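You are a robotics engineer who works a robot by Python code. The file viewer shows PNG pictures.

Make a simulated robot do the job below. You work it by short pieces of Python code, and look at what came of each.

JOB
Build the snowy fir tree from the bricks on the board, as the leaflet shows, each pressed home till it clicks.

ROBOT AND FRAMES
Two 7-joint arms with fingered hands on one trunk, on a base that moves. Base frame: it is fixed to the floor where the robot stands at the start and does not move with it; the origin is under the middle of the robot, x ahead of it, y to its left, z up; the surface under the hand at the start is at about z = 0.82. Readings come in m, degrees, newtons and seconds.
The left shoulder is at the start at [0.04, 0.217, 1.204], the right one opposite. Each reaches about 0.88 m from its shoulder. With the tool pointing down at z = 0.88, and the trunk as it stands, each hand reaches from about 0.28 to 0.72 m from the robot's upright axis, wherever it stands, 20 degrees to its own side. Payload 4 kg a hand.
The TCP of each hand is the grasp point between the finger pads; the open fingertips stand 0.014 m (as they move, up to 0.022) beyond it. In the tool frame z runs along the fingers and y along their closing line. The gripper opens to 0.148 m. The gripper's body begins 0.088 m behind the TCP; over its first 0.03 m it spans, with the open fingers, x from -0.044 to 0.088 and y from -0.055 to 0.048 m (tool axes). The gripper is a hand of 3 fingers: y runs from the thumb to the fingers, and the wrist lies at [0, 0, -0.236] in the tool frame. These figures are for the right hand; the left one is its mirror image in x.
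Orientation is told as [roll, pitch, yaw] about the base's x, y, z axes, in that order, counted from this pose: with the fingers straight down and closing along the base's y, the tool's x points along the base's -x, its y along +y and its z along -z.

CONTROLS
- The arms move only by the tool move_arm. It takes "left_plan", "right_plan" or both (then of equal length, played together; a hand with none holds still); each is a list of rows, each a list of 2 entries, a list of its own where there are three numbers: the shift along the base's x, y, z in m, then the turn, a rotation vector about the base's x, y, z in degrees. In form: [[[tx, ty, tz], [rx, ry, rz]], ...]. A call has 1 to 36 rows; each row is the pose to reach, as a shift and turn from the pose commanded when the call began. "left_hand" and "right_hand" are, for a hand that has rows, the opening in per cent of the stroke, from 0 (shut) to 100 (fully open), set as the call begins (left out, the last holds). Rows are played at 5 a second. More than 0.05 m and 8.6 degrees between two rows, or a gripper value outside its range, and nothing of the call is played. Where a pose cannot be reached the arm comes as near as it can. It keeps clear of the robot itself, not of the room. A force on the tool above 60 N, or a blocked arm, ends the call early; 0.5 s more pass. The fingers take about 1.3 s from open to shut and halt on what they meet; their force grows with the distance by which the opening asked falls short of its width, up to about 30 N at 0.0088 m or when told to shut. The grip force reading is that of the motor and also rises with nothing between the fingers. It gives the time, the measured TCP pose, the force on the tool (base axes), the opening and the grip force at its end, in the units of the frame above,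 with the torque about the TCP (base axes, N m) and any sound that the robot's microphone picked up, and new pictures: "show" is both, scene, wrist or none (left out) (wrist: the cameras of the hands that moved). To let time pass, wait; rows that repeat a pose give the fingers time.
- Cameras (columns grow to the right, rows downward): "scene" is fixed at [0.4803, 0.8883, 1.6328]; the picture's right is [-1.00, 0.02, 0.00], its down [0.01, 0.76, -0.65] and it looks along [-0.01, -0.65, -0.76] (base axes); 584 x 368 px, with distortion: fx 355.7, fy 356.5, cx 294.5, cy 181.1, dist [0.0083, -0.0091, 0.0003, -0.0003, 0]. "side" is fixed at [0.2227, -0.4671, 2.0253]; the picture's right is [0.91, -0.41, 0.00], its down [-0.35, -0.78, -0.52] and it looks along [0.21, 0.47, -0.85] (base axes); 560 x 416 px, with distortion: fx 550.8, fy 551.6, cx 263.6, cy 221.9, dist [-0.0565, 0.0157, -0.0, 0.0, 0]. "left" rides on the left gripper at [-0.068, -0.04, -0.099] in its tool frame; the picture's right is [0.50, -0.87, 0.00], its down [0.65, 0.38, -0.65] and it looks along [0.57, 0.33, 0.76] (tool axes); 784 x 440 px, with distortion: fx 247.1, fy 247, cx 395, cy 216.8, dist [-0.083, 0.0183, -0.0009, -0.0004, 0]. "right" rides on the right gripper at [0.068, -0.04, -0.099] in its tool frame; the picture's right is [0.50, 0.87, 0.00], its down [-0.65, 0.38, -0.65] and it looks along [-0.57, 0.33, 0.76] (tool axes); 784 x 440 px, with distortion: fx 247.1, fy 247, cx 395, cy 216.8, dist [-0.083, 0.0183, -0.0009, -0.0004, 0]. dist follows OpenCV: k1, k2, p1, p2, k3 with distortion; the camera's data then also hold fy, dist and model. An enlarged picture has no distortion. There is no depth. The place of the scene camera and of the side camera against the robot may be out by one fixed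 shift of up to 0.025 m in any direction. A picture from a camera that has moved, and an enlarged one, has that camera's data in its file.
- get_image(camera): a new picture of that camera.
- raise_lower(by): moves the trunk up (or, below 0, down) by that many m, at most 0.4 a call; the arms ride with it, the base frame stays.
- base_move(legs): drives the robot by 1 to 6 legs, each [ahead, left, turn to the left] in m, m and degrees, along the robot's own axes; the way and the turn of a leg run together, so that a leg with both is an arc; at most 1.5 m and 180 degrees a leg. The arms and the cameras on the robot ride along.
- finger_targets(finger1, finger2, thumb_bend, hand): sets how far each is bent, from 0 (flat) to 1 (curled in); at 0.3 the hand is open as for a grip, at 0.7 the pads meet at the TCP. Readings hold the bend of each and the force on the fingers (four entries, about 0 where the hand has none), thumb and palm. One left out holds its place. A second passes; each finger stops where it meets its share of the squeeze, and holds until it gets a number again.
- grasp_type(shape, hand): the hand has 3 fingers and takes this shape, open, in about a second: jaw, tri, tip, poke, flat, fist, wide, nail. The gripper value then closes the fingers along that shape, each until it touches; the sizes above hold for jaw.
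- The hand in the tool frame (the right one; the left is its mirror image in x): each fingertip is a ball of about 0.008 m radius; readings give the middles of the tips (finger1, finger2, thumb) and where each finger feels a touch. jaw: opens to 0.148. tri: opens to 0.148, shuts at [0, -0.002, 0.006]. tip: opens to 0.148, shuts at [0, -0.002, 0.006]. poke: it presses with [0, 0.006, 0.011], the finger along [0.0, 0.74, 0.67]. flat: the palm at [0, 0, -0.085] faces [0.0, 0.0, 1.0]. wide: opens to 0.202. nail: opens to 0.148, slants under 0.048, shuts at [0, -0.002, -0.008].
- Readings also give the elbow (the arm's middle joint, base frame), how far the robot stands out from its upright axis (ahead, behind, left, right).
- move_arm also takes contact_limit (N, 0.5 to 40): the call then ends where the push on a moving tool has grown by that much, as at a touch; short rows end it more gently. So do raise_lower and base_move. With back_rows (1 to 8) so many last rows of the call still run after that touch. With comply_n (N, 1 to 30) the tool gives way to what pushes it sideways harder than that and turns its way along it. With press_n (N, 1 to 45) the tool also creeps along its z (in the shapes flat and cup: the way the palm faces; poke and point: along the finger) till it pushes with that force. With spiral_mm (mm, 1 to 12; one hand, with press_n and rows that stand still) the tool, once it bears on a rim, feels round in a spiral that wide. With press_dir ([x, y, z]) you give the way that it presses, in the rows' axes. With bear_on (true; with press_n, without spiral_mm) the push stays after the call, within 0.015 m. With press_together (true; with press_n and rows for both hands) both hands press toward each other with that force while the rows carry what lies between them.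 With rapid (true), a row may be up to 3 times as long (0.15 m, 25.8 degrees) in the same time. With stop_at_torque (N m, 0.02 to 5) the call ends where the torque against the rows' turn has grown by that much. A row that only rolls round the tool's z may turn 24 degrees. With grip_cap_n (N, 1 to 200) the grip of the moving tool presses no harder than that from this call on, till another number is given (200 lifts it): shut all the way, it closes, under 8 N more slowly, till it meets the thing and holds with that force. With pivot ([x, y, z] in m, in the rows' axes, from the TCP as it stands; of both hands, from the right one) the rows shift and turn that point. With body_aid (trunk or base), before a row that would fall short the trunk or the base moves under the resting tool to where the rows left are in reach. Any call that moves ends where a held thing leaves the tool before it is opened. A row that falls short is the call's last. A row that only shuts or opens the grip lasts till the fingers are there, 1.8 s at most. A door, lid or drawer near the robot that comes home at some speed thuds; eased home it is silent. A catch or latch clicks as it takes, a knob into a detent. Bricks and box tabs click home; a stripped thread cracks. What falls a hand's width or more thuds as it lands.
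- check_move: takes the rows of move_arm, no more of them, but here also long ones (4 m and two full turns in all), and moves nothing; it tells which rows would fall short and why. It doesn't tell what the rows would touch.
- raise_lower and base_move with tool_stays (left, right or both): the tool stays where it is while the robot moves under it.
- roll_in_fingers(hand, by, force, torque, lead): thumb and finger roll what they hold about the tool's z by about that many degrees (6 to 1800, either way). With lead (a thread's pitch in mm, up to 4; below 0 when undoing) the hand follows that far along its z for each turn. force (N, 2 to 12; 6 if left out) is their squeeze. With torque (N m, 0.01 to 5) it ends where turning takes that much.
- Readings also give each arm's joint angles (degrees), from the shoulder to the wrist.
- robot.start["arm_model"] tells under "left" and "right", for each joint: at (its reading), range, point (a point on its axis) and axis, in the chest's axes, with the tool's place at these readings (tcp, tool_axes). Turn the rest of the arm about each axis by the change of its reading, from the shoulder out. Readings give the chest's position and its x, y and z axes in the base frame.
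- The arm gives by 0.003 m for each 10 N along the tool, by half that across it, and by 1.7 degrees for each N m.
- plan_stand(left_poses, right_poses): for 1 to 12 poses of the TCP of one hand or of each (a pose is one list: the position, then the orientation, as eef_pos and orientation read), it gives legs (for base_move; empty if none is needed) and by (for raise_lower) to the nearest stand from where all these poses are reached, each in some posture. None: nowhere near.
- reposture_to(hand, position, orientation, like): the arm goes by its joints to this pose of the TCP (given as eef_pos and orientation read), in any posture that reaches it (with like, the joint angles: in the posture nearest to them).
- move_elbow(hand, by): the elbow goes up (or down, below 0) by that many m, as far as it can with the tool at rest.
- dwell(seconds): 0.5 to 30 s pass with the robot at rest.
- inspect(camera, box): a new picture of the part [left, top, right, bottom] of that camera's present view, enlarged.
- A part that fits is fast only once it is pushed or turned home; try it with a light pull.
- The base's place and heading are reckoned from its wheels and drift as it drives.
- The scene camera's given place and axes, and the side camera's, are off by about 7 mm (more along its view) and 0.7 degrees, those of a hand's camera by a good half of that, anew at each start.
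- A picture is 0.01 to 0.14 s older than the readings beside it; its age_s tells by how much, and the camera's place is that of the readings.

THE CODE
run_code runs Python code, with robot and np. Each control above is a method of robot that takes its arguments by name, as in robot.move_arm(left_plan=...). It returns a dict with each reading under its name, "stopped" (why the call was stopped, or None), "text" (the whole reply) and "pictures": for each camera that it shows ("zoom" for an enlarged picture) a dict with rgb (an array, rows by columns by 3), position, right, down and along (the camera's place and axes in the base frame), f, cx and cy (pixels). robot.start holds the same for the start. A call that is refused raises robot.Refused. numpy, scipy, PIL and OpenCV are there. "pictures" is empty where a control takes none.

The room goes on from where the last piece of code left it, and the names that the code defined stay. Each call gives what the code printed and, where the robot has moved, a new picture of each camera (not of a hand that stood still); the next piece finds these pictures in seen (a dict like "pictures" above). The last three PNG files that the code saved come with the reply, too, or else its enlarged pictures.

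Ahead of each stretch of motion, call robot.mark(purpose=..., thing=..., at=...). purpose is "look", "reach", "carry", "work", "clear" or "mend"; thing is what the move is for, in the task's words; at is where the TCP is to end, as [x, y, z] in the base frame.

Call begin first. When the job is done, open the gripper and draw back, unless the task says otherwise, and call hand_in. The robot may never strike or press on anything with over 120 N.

Request:
begin()

```text
The code runs in /workdir/runs/start0.
time: 0.0
left_eef_pos: [0.3401, 0.3435, 1.1429]
left_orientation: [-0.2, 0.0, 0.2]
left_force: [-0.3, -0.5, 0.3]
left_ft_torque: [0.01, -0.03, -0.04]
left_width: 0.1477
left_grip_force: 0.1
left_shape: jaw
left_bend: [0.3, 0.3, 0.3]
left_finger forces: [0.0, 0.0, 0.1, 0.0, 0.0, 0.0]
left_fingertips: [[-0.0713, 0.0414, 0.0064], [0.0716, 0.0412, 0.0063], [-0.0005, -0.0814, 0.0056]]
left_joint angles: [-19.8, 118.6, 38.7, 123.7, -92.7, 106.1, -76.1]
left_elbow: [0.1262, 0.5245, 1.3789]
right_eef_pos: [0.3825, 0.0206, 1.1408]
right_orientation: [0.0, 0.1, -0.1]
right_force: [0.1, 0.6, -0.5]
right_ft_torque: [0.02, 0.01, 0.02]
right_width: 0.1478
right_grip_force: 0.1
right_shape: jaw
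right_bend: [0.3, 0.3, 0.3]
right_finger forces: [0.0, 0.0, 0.0, 0.1, 0.1, 0.0]
right_fingertips: [[0.0711, 0.0411, 0.0063], [-0.0713, 0.041, 0.0058], [0.0001, -0.0814, 0.0054]]
right_joint angles: [103.8, 9.6, -73.2, 104.4, -119.7, 131.7, 141.1]
right_elbow: [0.3915, -0.2473, 1.2998]
trunk travel left (down, up): [-0.375, 0.131]
robot x, y, heading: [0.002, 0.0016, -0.2]
stands out: [0.468, 0.276, 0.61, 0.309]
chest position: [0.0051, 0.0019, 1.2042]
chest axes: [[1.0, 0.0, -0.0037], [0.0, 1.0, -0.0017], [0.0037, 0.0017, 1.0]]
at 0 s; pictures: scene, right, left, side
```

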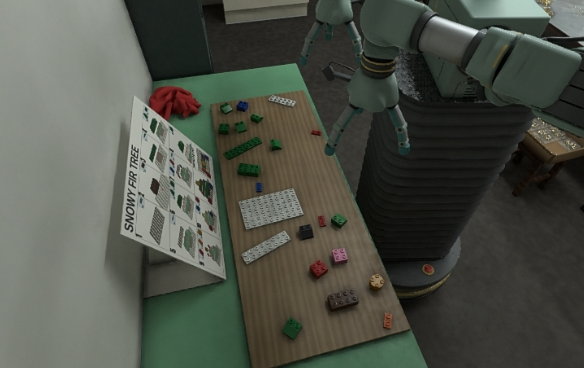

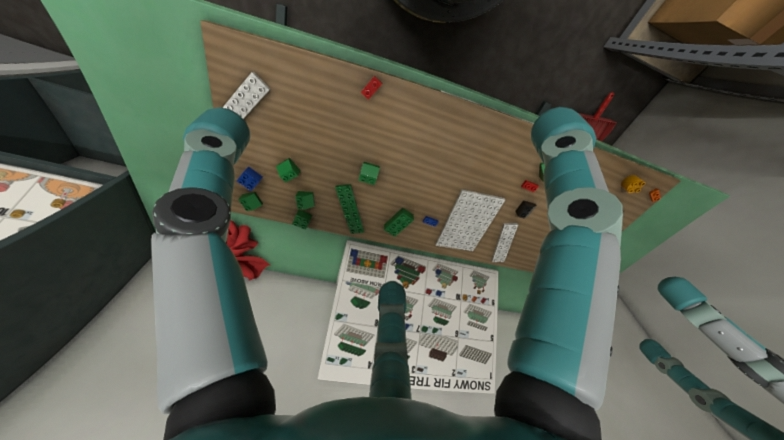

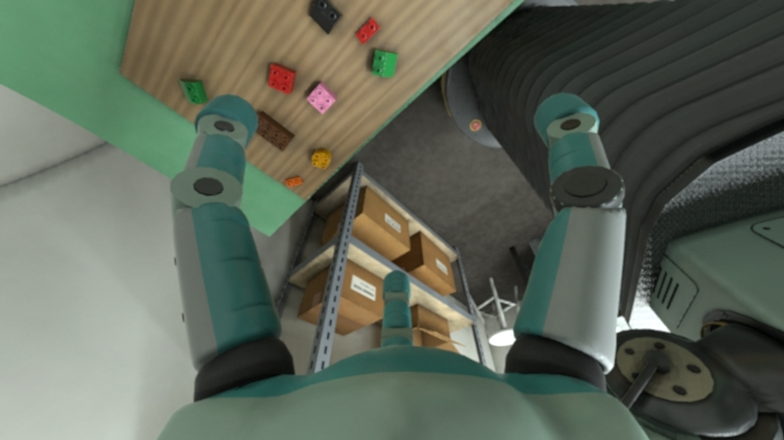

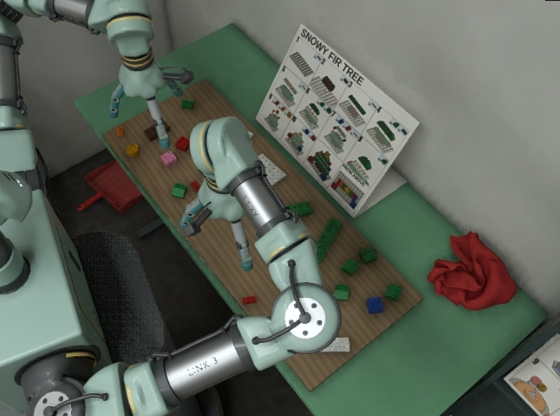

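```python
import cv2, json
from PIL import Image
print(robot.start.keys())
print(robot.start['arm_model'])
for k,p in robot.start['pictures'].items():
    print(k,{a:b for a,b in p.items() if a!='rgb'})
r=robot.inspect(camera='side',box=[250,15,430,225])
print(r['text'])
r2=robot.inspect(camera='right',box=[310,230,510,400])
print({a:b for a,b in r2['pictures']['zoom'].items() if a!='rgb'}, r2['pictures']['zoom']['rgb'].shape)
```

```text
dict_keys(['stopped', 'text', 'time', 'left_eef_pos', 'left_orientation', 'left_force', 'left_ft_torque', 'left_width', 'left_grip_force', 'left_shape', 'left_bend', 'left_finger forces', 'left_fingertips', 'left_joint angles', 'left_elbow', 'right_eef_pos', 'right_orientation', 'right_force', 'right_ft_torque', 'right_width', 'right_grip_force', 'right_shape', 'right_bend', 'right_finger forces', 'right_fingertips', 'right_joint angles', 'right_elbow', 'trunk travel left (down, up)', 'robot x, y, heading', 'stands out', 'chest position', 'chest axes', 'pictures', 'arm_model'])
{'left': {'at': [-19.77, 118.6, 38.67, 123.65, -92.75, 106.09, -76.06], 'range': [[-66.0, 170.0], [-23.0, 147.0], [-147.0, 147.0], [2.0, 144.0], [-164.0, 164.0], [-164.0, 164.0], [-172.0, 172.0]], 'point': [[0.0355, 0.1444, 0.0012], [0.0355, 0.2145, 0.0013], [0.0531, 0.3107, 0.0509], [0.1216, 0.5259, 0.1743], [0.2011, 0.4775, 0.1864], [0.3289, 0.3386, 0.1792], [0.3293, 0.3387, 0.1242]], 'axis': [[0.0, -1.0, -0.0017], [0.9423, 0.0006, -0.3347], [-0.1602, -0.8772, -0.4525], [0.3593, 0.3752, -0.8545], [-0.6765, 0.7354, 0.0384], [0.2027, 0.8403, 0.5027], [-0.0072, -0.0013, 1.0]], 'slides': [False, False, False, False, False, False, False], 'tcp': [0.3306, 0.3389, -0.0565], 'tool_axes': [[-1.0, -0.0026, -0.0072], [-0.0026, 1.0, 0.0013], [0.0072, 0.0013, -1.0]]}, 'right':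 {'at': [103.82, 9.63, -73.18, 104.37, -119.71, 131.75, 141.06], 'range': [[-66.0, 170.0], [-23.0, 147.0], [-147.0, 147.0], [2.0, 144.0], [-164.0, 164.0], [-164.0, 164.0], [-172.0, 172.0]], 'point': [[0.0355, -0.1484, 0.0007], [0.0355, -0.2186, 0.0006], [0.1403, -0.237, 0.0268], [0.3874, -0.2515, 0.0975], [0.4021, -0.1644, 0.1292], [0.3729, 0.016, 0.1768], [0.3731, 0.0162, 0.1218]], 'axis': [[0.0, -1.0, -0.0017], [0.2425, 0.0016, -0.9702], [0.9565, -0.1677, 0.2388], [-0.2791, -0.2869, 0.9164], [-0.1548, 0.9553, 0.2519], [-0.6704, 0.5471, -0.5012], [0.0046, 0.0037, -1.0]], 'slides': [False, False, False, False, False, False, False], 'tcp': [0.374, 0.0169, -0.0589], 'tool_axes': [[-1.0, 0.0015, -0.0046], [0.0014, 1.0, 0.0037], [0.0046, 0.0037, -1.0]]}}
scene {'position': array([0.4803, 0.8883, 1.6328]), 'right': array([-0.9998,  0.0188,  0.    ]), 'down': array([ 0.0143,  0.7594, -0.6505]), 'along': array([-0.0123, -0.6504, -0.7595]), 'f': 355.7, 'cx': 294.5, 'cy': 181.1, 'fy': 356.5, 'dist': array([ 0.0083, -0.0091,  0.0003, -0.0003,  0.    ]), 'model': 'radial', 'age_s': 0.043}
right {'position': array([ 0.3145, -0.019 ,  1.24  ]), 'right': array([-0.4972,  0.8676,  0.0014]), 'down': array([0.6588, 0.3766, 0.6512]), 'along': array([ 0.5645,  0.3247, -0.7589]), 'f': 247.1, 'cx': 395.0, 'cy': 216.8, 'fy': 247.0, 'dist': array([-0.083 ,  0.0183, -0.0009, -0.0004,  0.    ]), 'model': 'radial', 'age_s': 0.03}
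left {'position': array([0.4067, 0.304 , 1.2417]), 'right': array([-4.972e-01, -8.676e-01, -5.000e-04]), 'down': array([-0.6575,  0.3764,  0.6527]), 'along': array([-0.5662,  0.3249, -0.7576]), 'f': 247.1, 'cx': 395.0, 'cy': 216.8, 'fy': 247.0, 'dist': array([-0.083 ,  0.0183, -0.0009, -0.0004,  0.    ]), 'model': 'radial', 'age_s': 0.039}
side {'position': array([ 0.2227, -0.4671,  2.0253]), 'right': array([ 0.912 , -0.4102,  0.    ]), 'down': array([-0.3506, -0.7795, -0.5191]), 'along': array([ 0.2129,  0.4734, -0.8547]), 'f': 550.8, 'cx': 263.6, 'cy': 221.9, 'fy': 551.6, 'dist': array([-0.0565,  0.0157, -0.    ,  0.    ,  0.    ]), 'model': 'radial', 'age_s': 0.018}
1.95 times; it has an f, cx and cy of its own
{'position': array([ 0.3145, -0.019 ,  1.24  ]), 'right': array([-0.4972,  0.8676,  0.0014]), 'down': array([0.6588, 0.3766, 0.6512]), 'along': array([ 0.5645,  0.3247, -0.7589]), 'f': 602.0, 'cx': 351.9, 'cy': -32.3, 'age_s': 0.03} (443, 784, 3)
at 0 s; pictures: 002_zoom.png, 003_zoom.png
```

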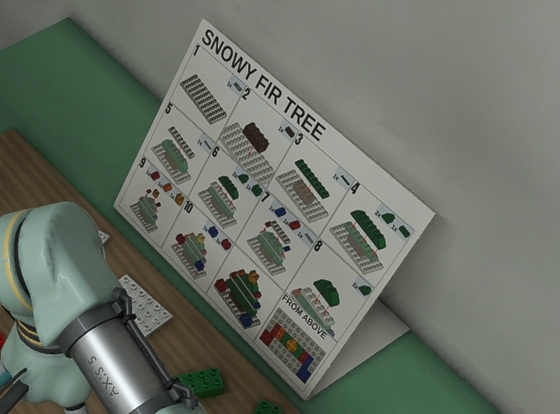

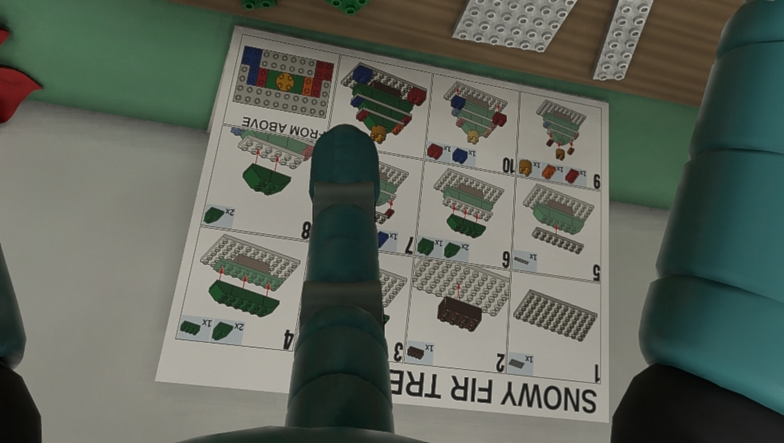

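```python
def zoom(cam,box):
    r=robot.inspect(camera=cam,box=[int(b) for b in box]); return r['pictures']['zoom']
def save(name,img):
    Image.fromarray(np.ascontiguousarray(img).astype(np.uint8)).save(name)
def proj(p,X):
    X=np.atleast_2d(np.array(X,float))-p['position']
    x=X@p['right']/(X@p['along']); y=X@p['down']/(X@p['along'])
    if 'dist' in p:
        k1,k2,p1,p2,k3=p['dist']; r2=x*x+y*y; s=1+k1*r2+k2*r2**2+k3*r2**3
        x,y=x*s+2*p1*x*y+p2*(r2+2*x*x), y*s+p1*(r2+2*y*y)+2*p2*x*y
    return np.stack([p['f']*x+p['cx'],p.get('fy',p['f'])*y+p['cy']],1)
def ray(p,uv):
    uv=np.atleast_2d(np.array(uv,float))
    if 'dist' in p:
        K=np.array([[p['f'],0,p['cx']],[0,p.get('fy',p['f']),p['cy']],[0,0,1]])
        n=cv2.undistortPointsIter(uv.reshape(-1,1,2),K,np.array(p['dist'],float),None,None,(3,50,1e-9)).reshape(-1,2)
    else:
        n=np.stack([(uv[:,0]-p['cx'])/p['f'],(uv[:,1]-p['cy'])/p.get('fy',p['f'])],1)
    d=n[:,:1]*p['right']+n[:,1:]*p['down']+p['along']
    return d/np.linalg.norm(d,axis=1,keepdims=True)
def onz(p,uv,z):
    d=ray(p,uv); t=(z-p['position'][2])/d[:,2]
    return p['position']+d*t[:,None]
def tri(obs):
    A=np.zeros((3,3));b=np.zeros(3)
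    for p,uv in obs:
        d=ray(p,uv)[0]; M=np.eye(3)-np.outer(d,d); A+=M; b+=M@p['position']
    X=np.linalg.solve(A,b)
    return X,[np.round(proj(p,X)[0]-uv,1) for p,uv in obs]
S0=robot.start['pictures']
c={'TL':[('side',(302,24)),('scene',(121,233)),('right',(494,392))],
'TR':[('side',(419,122)),('scene',(134,96)),('right',(318,378))],
'BR':[('side',(355,217)),('scene',(215,178)),('right',(347,240))],
'BL':[('side',(256,120)),('scene',(226,279)),('right',(497,269))]}
LC={}
for k,o in c.items():
    X,e=tri([(S0[n],np.array(uv)) for n,uv in o]); LC[k]=X; print(k,X.round(3),e)
Z=[]
for b in [[280,35,373,104],[335,75,428,144],[255,70,348,139]]:
    z=zoom('side',b); Z.append(z); print(z['rgb'].shape,z['f'])
```

```text
TL [0.788 0.538 1.091] [array([1.9, 3. ]), array([-2.5, -0.6]), array([4.2, 1.1])]
TR [0.874 0.133 1.093] [array([0.7, 4.7]), array([-1.5, -1.3]), array([4.2, 2.3])]
BR [0.746 0.121 0.793] [array([-1.4,  4.2]), array([-8.4, -7.3]), array([11.1, -5.2])]
BL [0.642 0.505 0.829] [array([1.8, 2.4]), array([-1.6, -0.3]), array([3.9, 0.6])]
(414, 560, 3) 3248.2
(414, 560, 3) 3252.3
(414, 560, 3) 3268.6
at 0 s; pictures: 004_zoom.png, 005_zoom.png, 006_zoom.png
```

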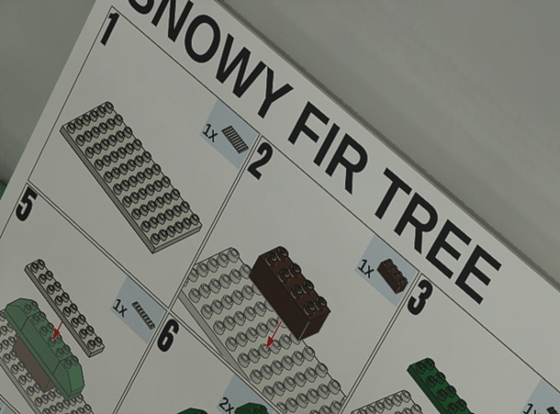

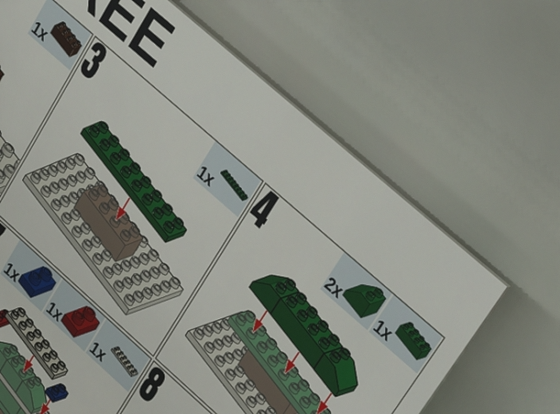

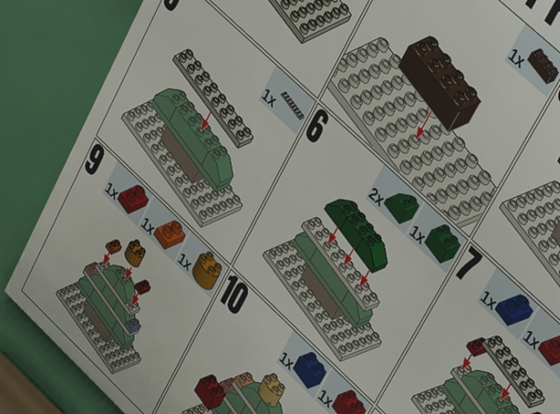

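```python
def mosaic(cam, pts3d, shape, boxes, base=None):
    out=np.zeros((shape[0],shape[1],3),np.float32); w=np.zeros(shape,np.float32)
    for b in boxes:
        z=zoom(cam,b)
        uv=proj(z,pts3d).astype(np.float32).reshape(shape[0],shape[1],2)
        H,W=z['rgb'].shape[:2]
        im=cv2.remap(z['rgb'],uv[...,0],uv[...,1],cv2.INTER_CUBIC).astype(np.float32)
        m=np.clip(np.minimum(np.minimum(uv[...,0],W-1-uv[...,0]),np.minimum(uv[...,1],H-1-uv[...,1])),0,40)
        out+=im*m[...,None]; w+=m
    return out/np.maximum(w,1e-6)[...,None]
ps=S0['side']
cor=np.array([[302,24],[419,122],[355,217],[256,120]],float)
d=ray(ps,cor); n=np.stack([d@ps['right']/(d@ps['along']),d@ps['down']/(d@ps['along'])],1)
W,H=2080,1560
Hm=cv2.getPerspectiveTransform(np.float32([[0,0],[W,0],[W,H],[0,H]]),np.float32(n))
g=np.stack(np.meshgrid(np.arange(W),np.arange(H)),-1).reshape(-1,1,2).astype(np.float32)
q=cv2.perspectiveTransform(g,Hm).reshape(-1,2)
P=ps['position']+q[:,:1]*ps['right']+q[:,1:]*ps['down']+ps['along']
boxes=[[x,y,x+92,y+68] for x in (250,295,340) for y in (20,65,110,155)]
leaf=mosaic('side',P,(H,W),boxes)
leaf=np.clip(leaf*1.55,0,255)
save('leaf.png',leaf)
save('l1.png',leaf[150:660,0:1060]);save('l2.png',leaf[150:660,1020:2080])
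```

```text
at 0 s; pictures: l1.png, l2.png
```

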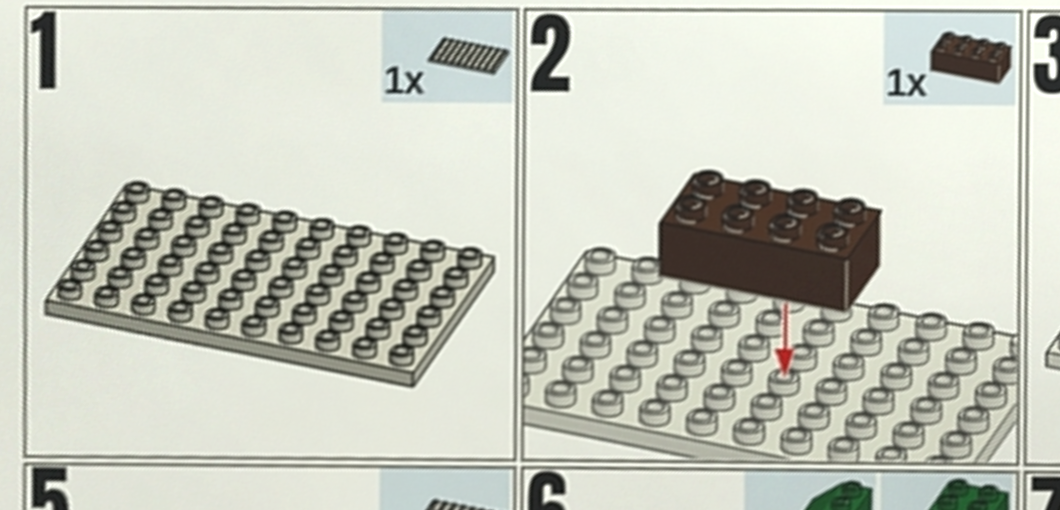

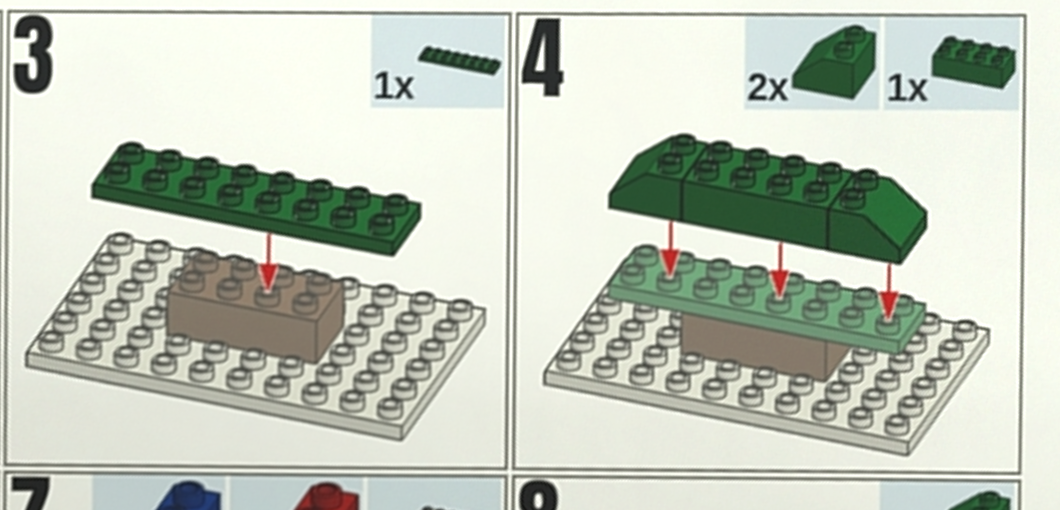

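```python
def up(im,s): return cv2.resize(im,None,fx=s,fy=s,interpolation=cv2.INTER_CUBIC).clip(0,255)
save('l3.png',up(leaf[600:1090,0:1060],1.4));save('l4.png',up(leaf[600:1090,1020:2080],1.4))
```

```text
at 0 s; pictures: l3.png, l4.png
```

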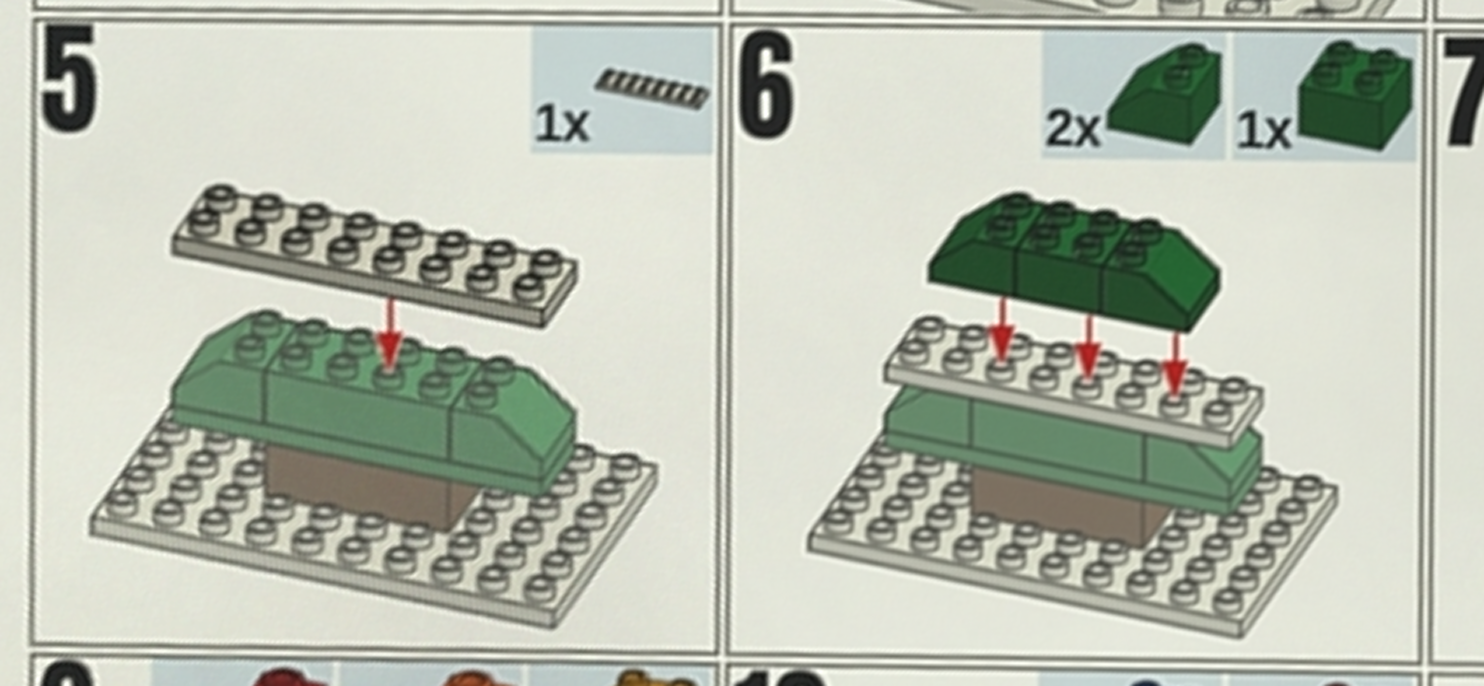

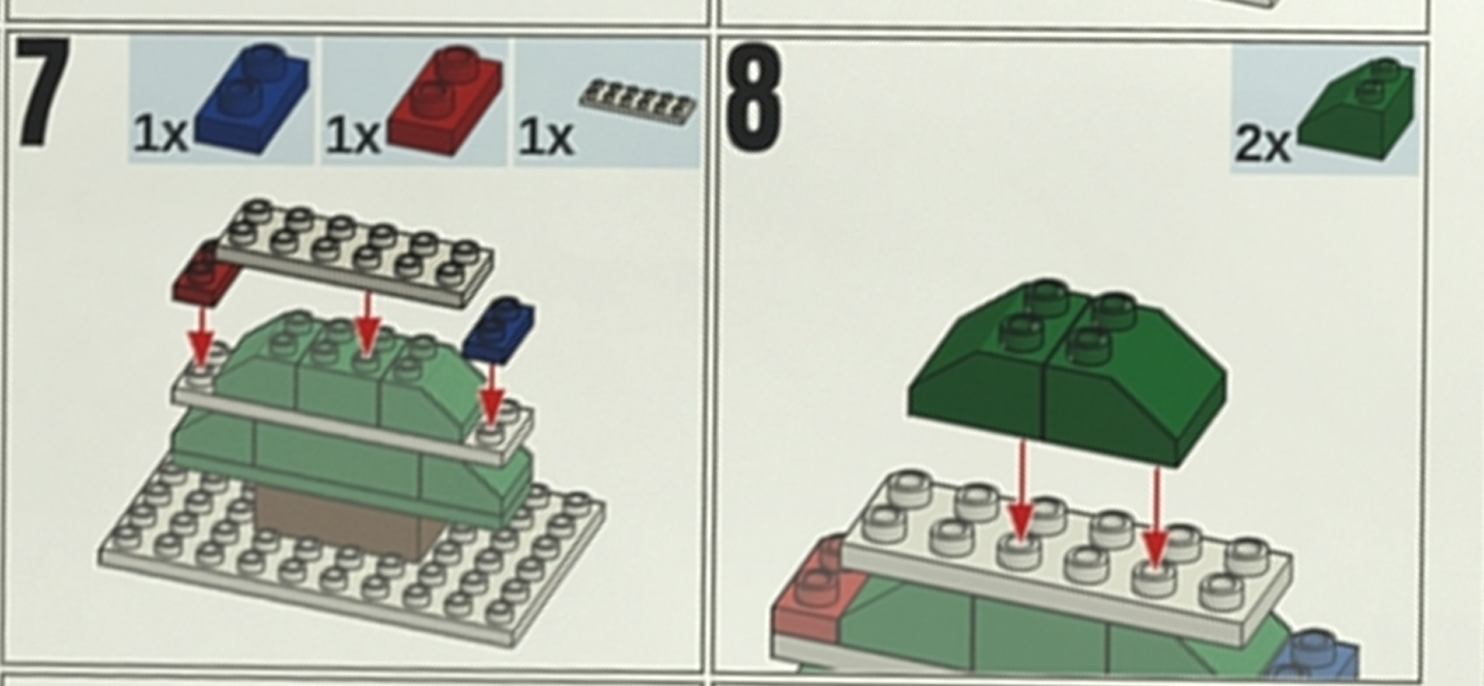

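```python
save('l5.png',up(leaf[1060:1560,0:1060],1.4));save('l6.png',up(leaf[1060:1560,1020:2080],1.4))
```

```text
at 0 s; pictures: l5.png, l6.png
```

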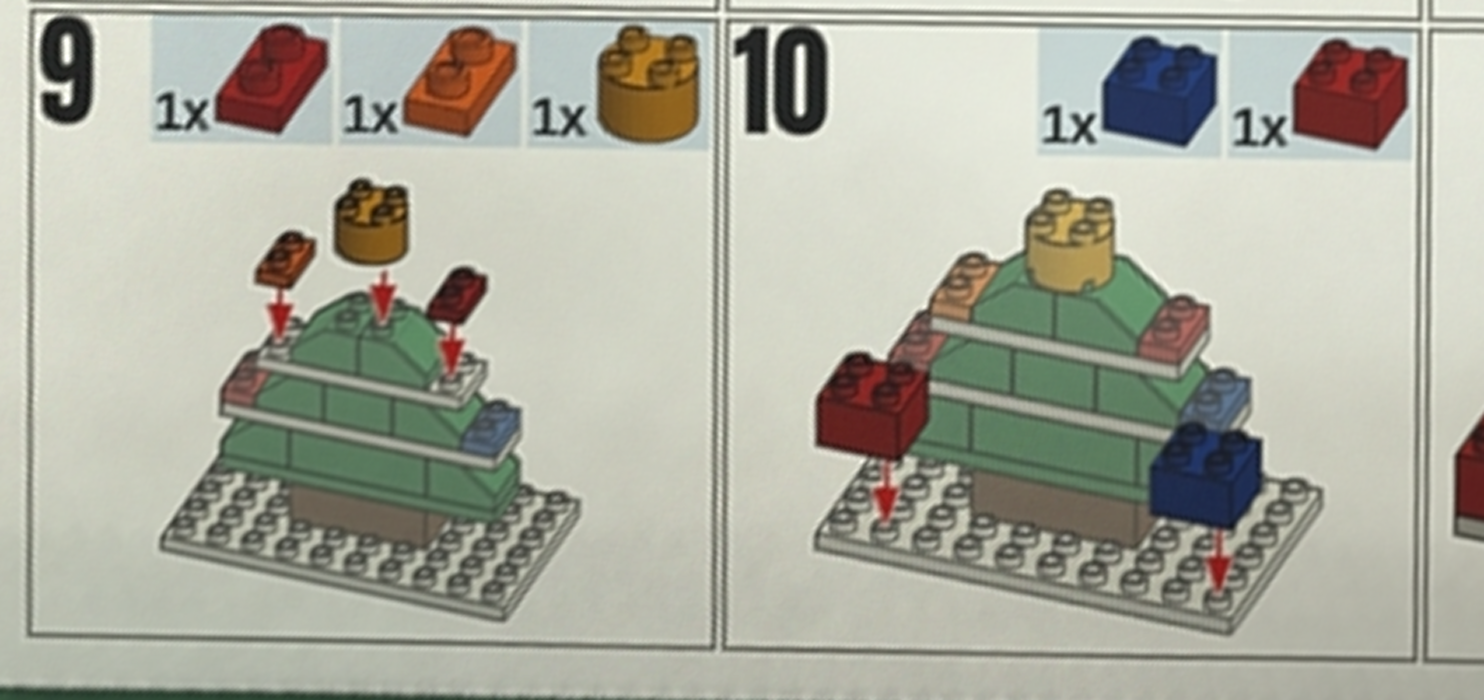

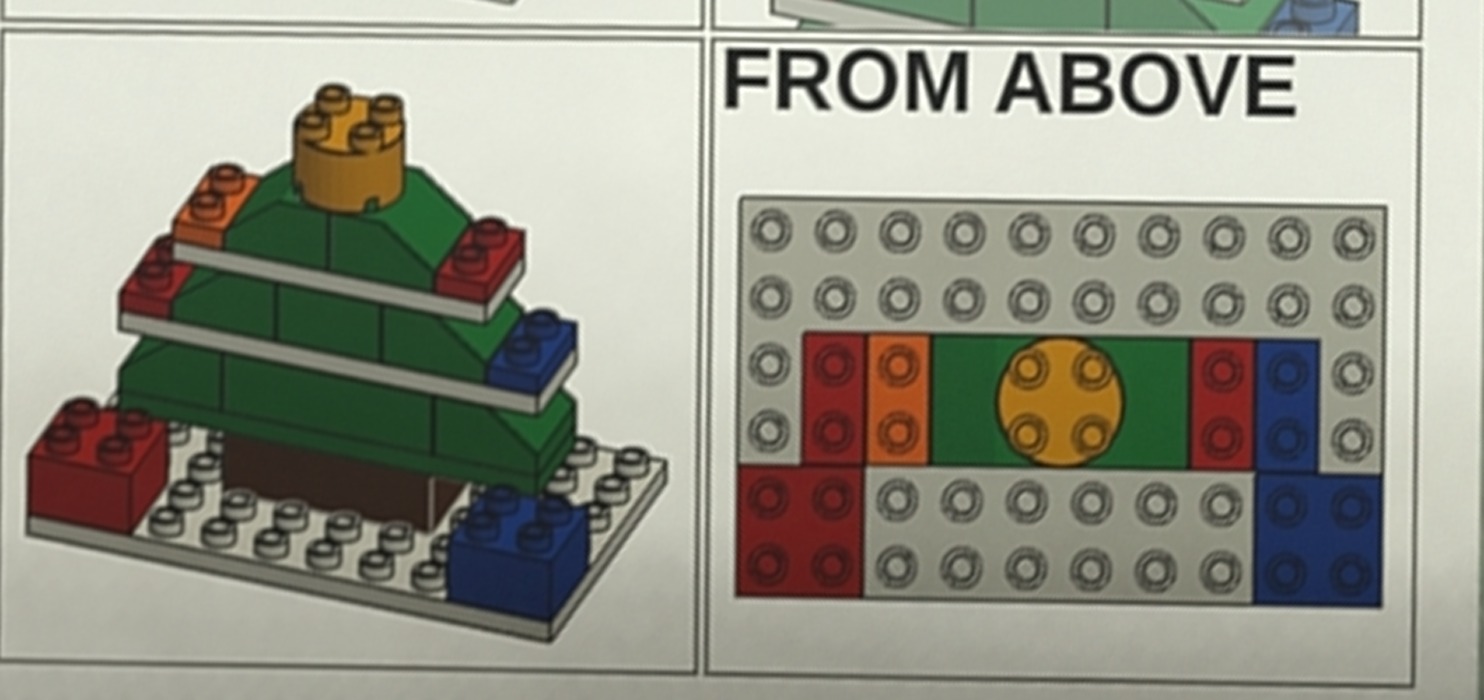

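```python
def grid(x0,x1,y0,y1,z,res):
    # image: up = +x, left = +y
    xs=np.arange(x1,x0,-res); ys=np.arange(y1,y0,-res)
    X,Y=np.meshgrid(xs,ys,indexing='ij')
    return np.stack([X.ravel(),Y.ravel(),np.full(X.size,z)],1),X.shape
def ortho(cam,p,x0,x1,y0,y1,z,res,mag=5.5):
    P,sh=grid(x0,x1,y0,y1,z,res)
    uv=proj(p,P[::37]); H,W=p['rgb'].shape[:2]
    fr=((P[::37]-p['position'])@p['along'])>0.02
    ok=fr&(uv[:,0]>=0)&(uv[:,0]<W)&(uv[:,1]>=0)&(uv[:,1]<H); uv=uv[ok]
    bw,bh=W/mag,H/mag
    boxes=[]
    for x in np.arange(uv[:,0].min()-3,uv[:,0].max(),bw*0.75):
        for y in np.arange(uv[:,1].min()-3,uv[:,1].max(),bh*0.75):
            xx=min(max(x,0),W-bw);yy=min(max(y,0),H-bh)
            if ((uv[:,0]>xx)&(uv[:,0]<xx+bw)&(uv[:,1]>yy)&(uv[:,1]<yy+bh)).any(): boxes.append([xx,yy,xx+bw,yy+bh])
    return mosaic(cam,P,sh,boxes)
def ticks(im,x1,y1,res,step=0.05):
    im=np.ascontiguousarray(np.clip(im,0,255).astype(np.uint8))
    H,W=im.shape[:2]
    for x in np.arange(np.floor(x1/step)*step,x1-H*res,-step):
        r=int(round((x1-x)/res)); cv2.putText(im,'%.2f'%x,(0,r),0,0.45,(255,255,0),1)
        for y in np.arange(np.floor(y1/step)*step,y1-W*res,-step):
            c=int(round((y1-y)/res)); cv2.drawMarker(im,(c,r),(255,255,0),cv2.MARKER_CROSS,5,1)
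    for y in np.arange(np.floor(y1/step)*step,y1-W*res,-step):
        c=int(round((y1-y)/res)); cv2.putText(im,'%.2f'%y,(c-15,12),0,0.45,(255,255,0),1)
    return im
O={}
for cam in ['scene','side','right']:
    O[cam]=ortho(cam,S0[cam],0.22,0.76,-0.28,0.68,0.83,0.0006)
    save('o_%s.png'%cam,ticks(O[cam]*1.3,0.76,0.68,0.0006))
```

```text
at 0 s; pictures: o_scene.png, o_side.png, o_right.png
```

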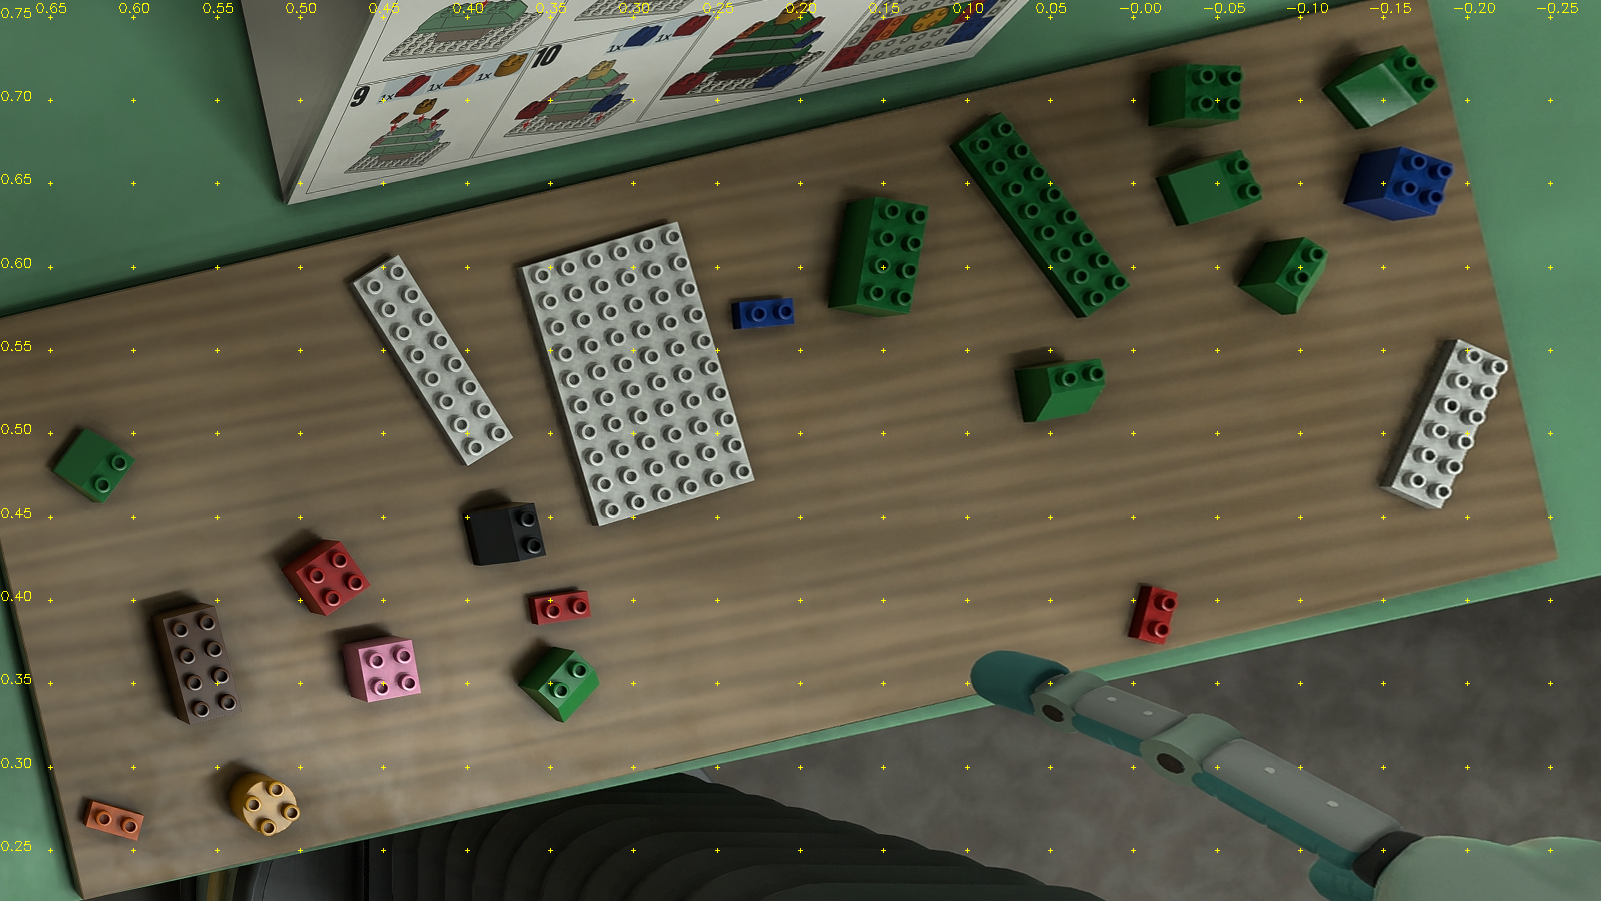

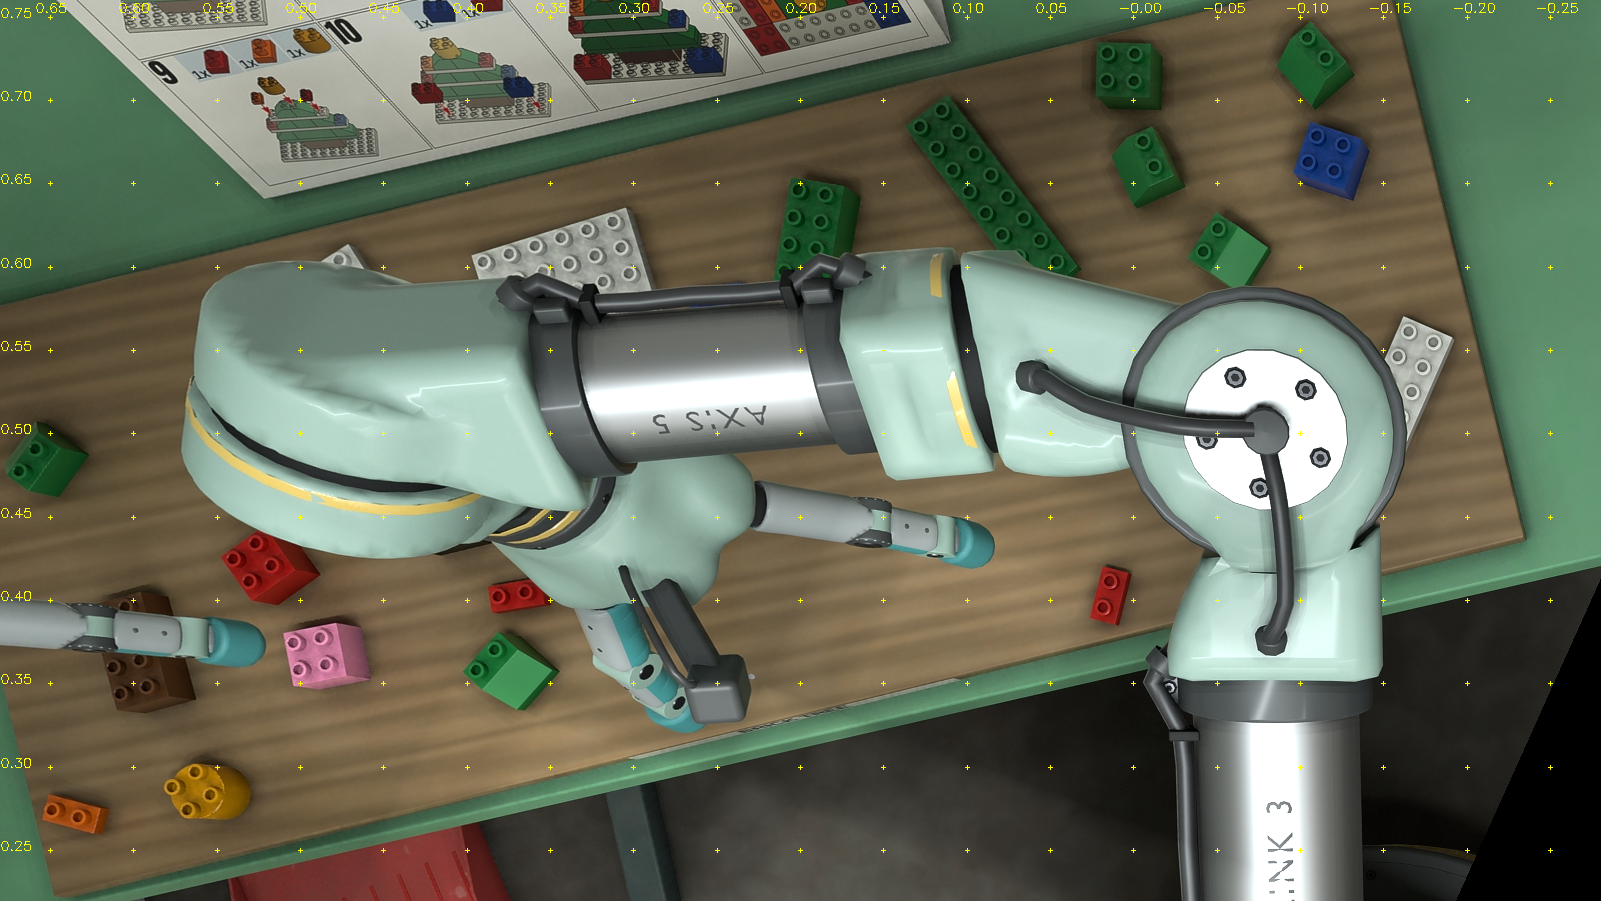

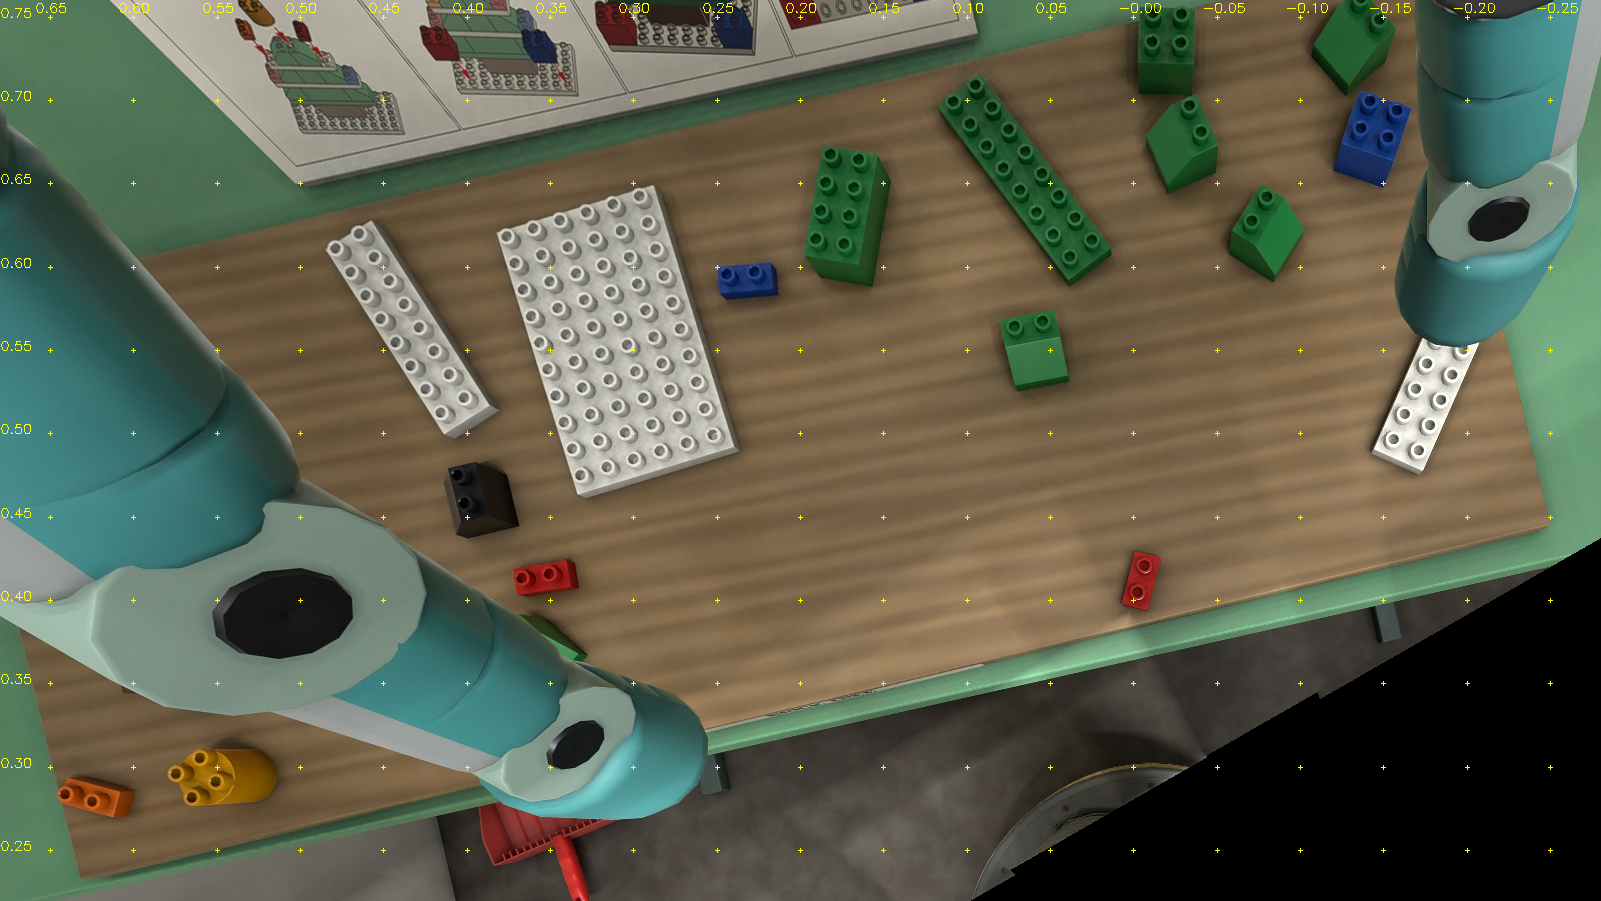

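```python
a=zoom('scene',[300,50,440,170]);b=zoom('side',[95,55,205,160]);c=zoom('right',[430,180,540,265])
save('a.png',up(a['rgb']*1.3,1.6));save('b.png',up(b['rgb']*1.2,1.6));save('c.png',up(c['rgb']*1.2,1.6))
import time,os; print(os.cpu_count())
```

```text
2
at 0 s; pictures: a.png, b.png, c.png
```

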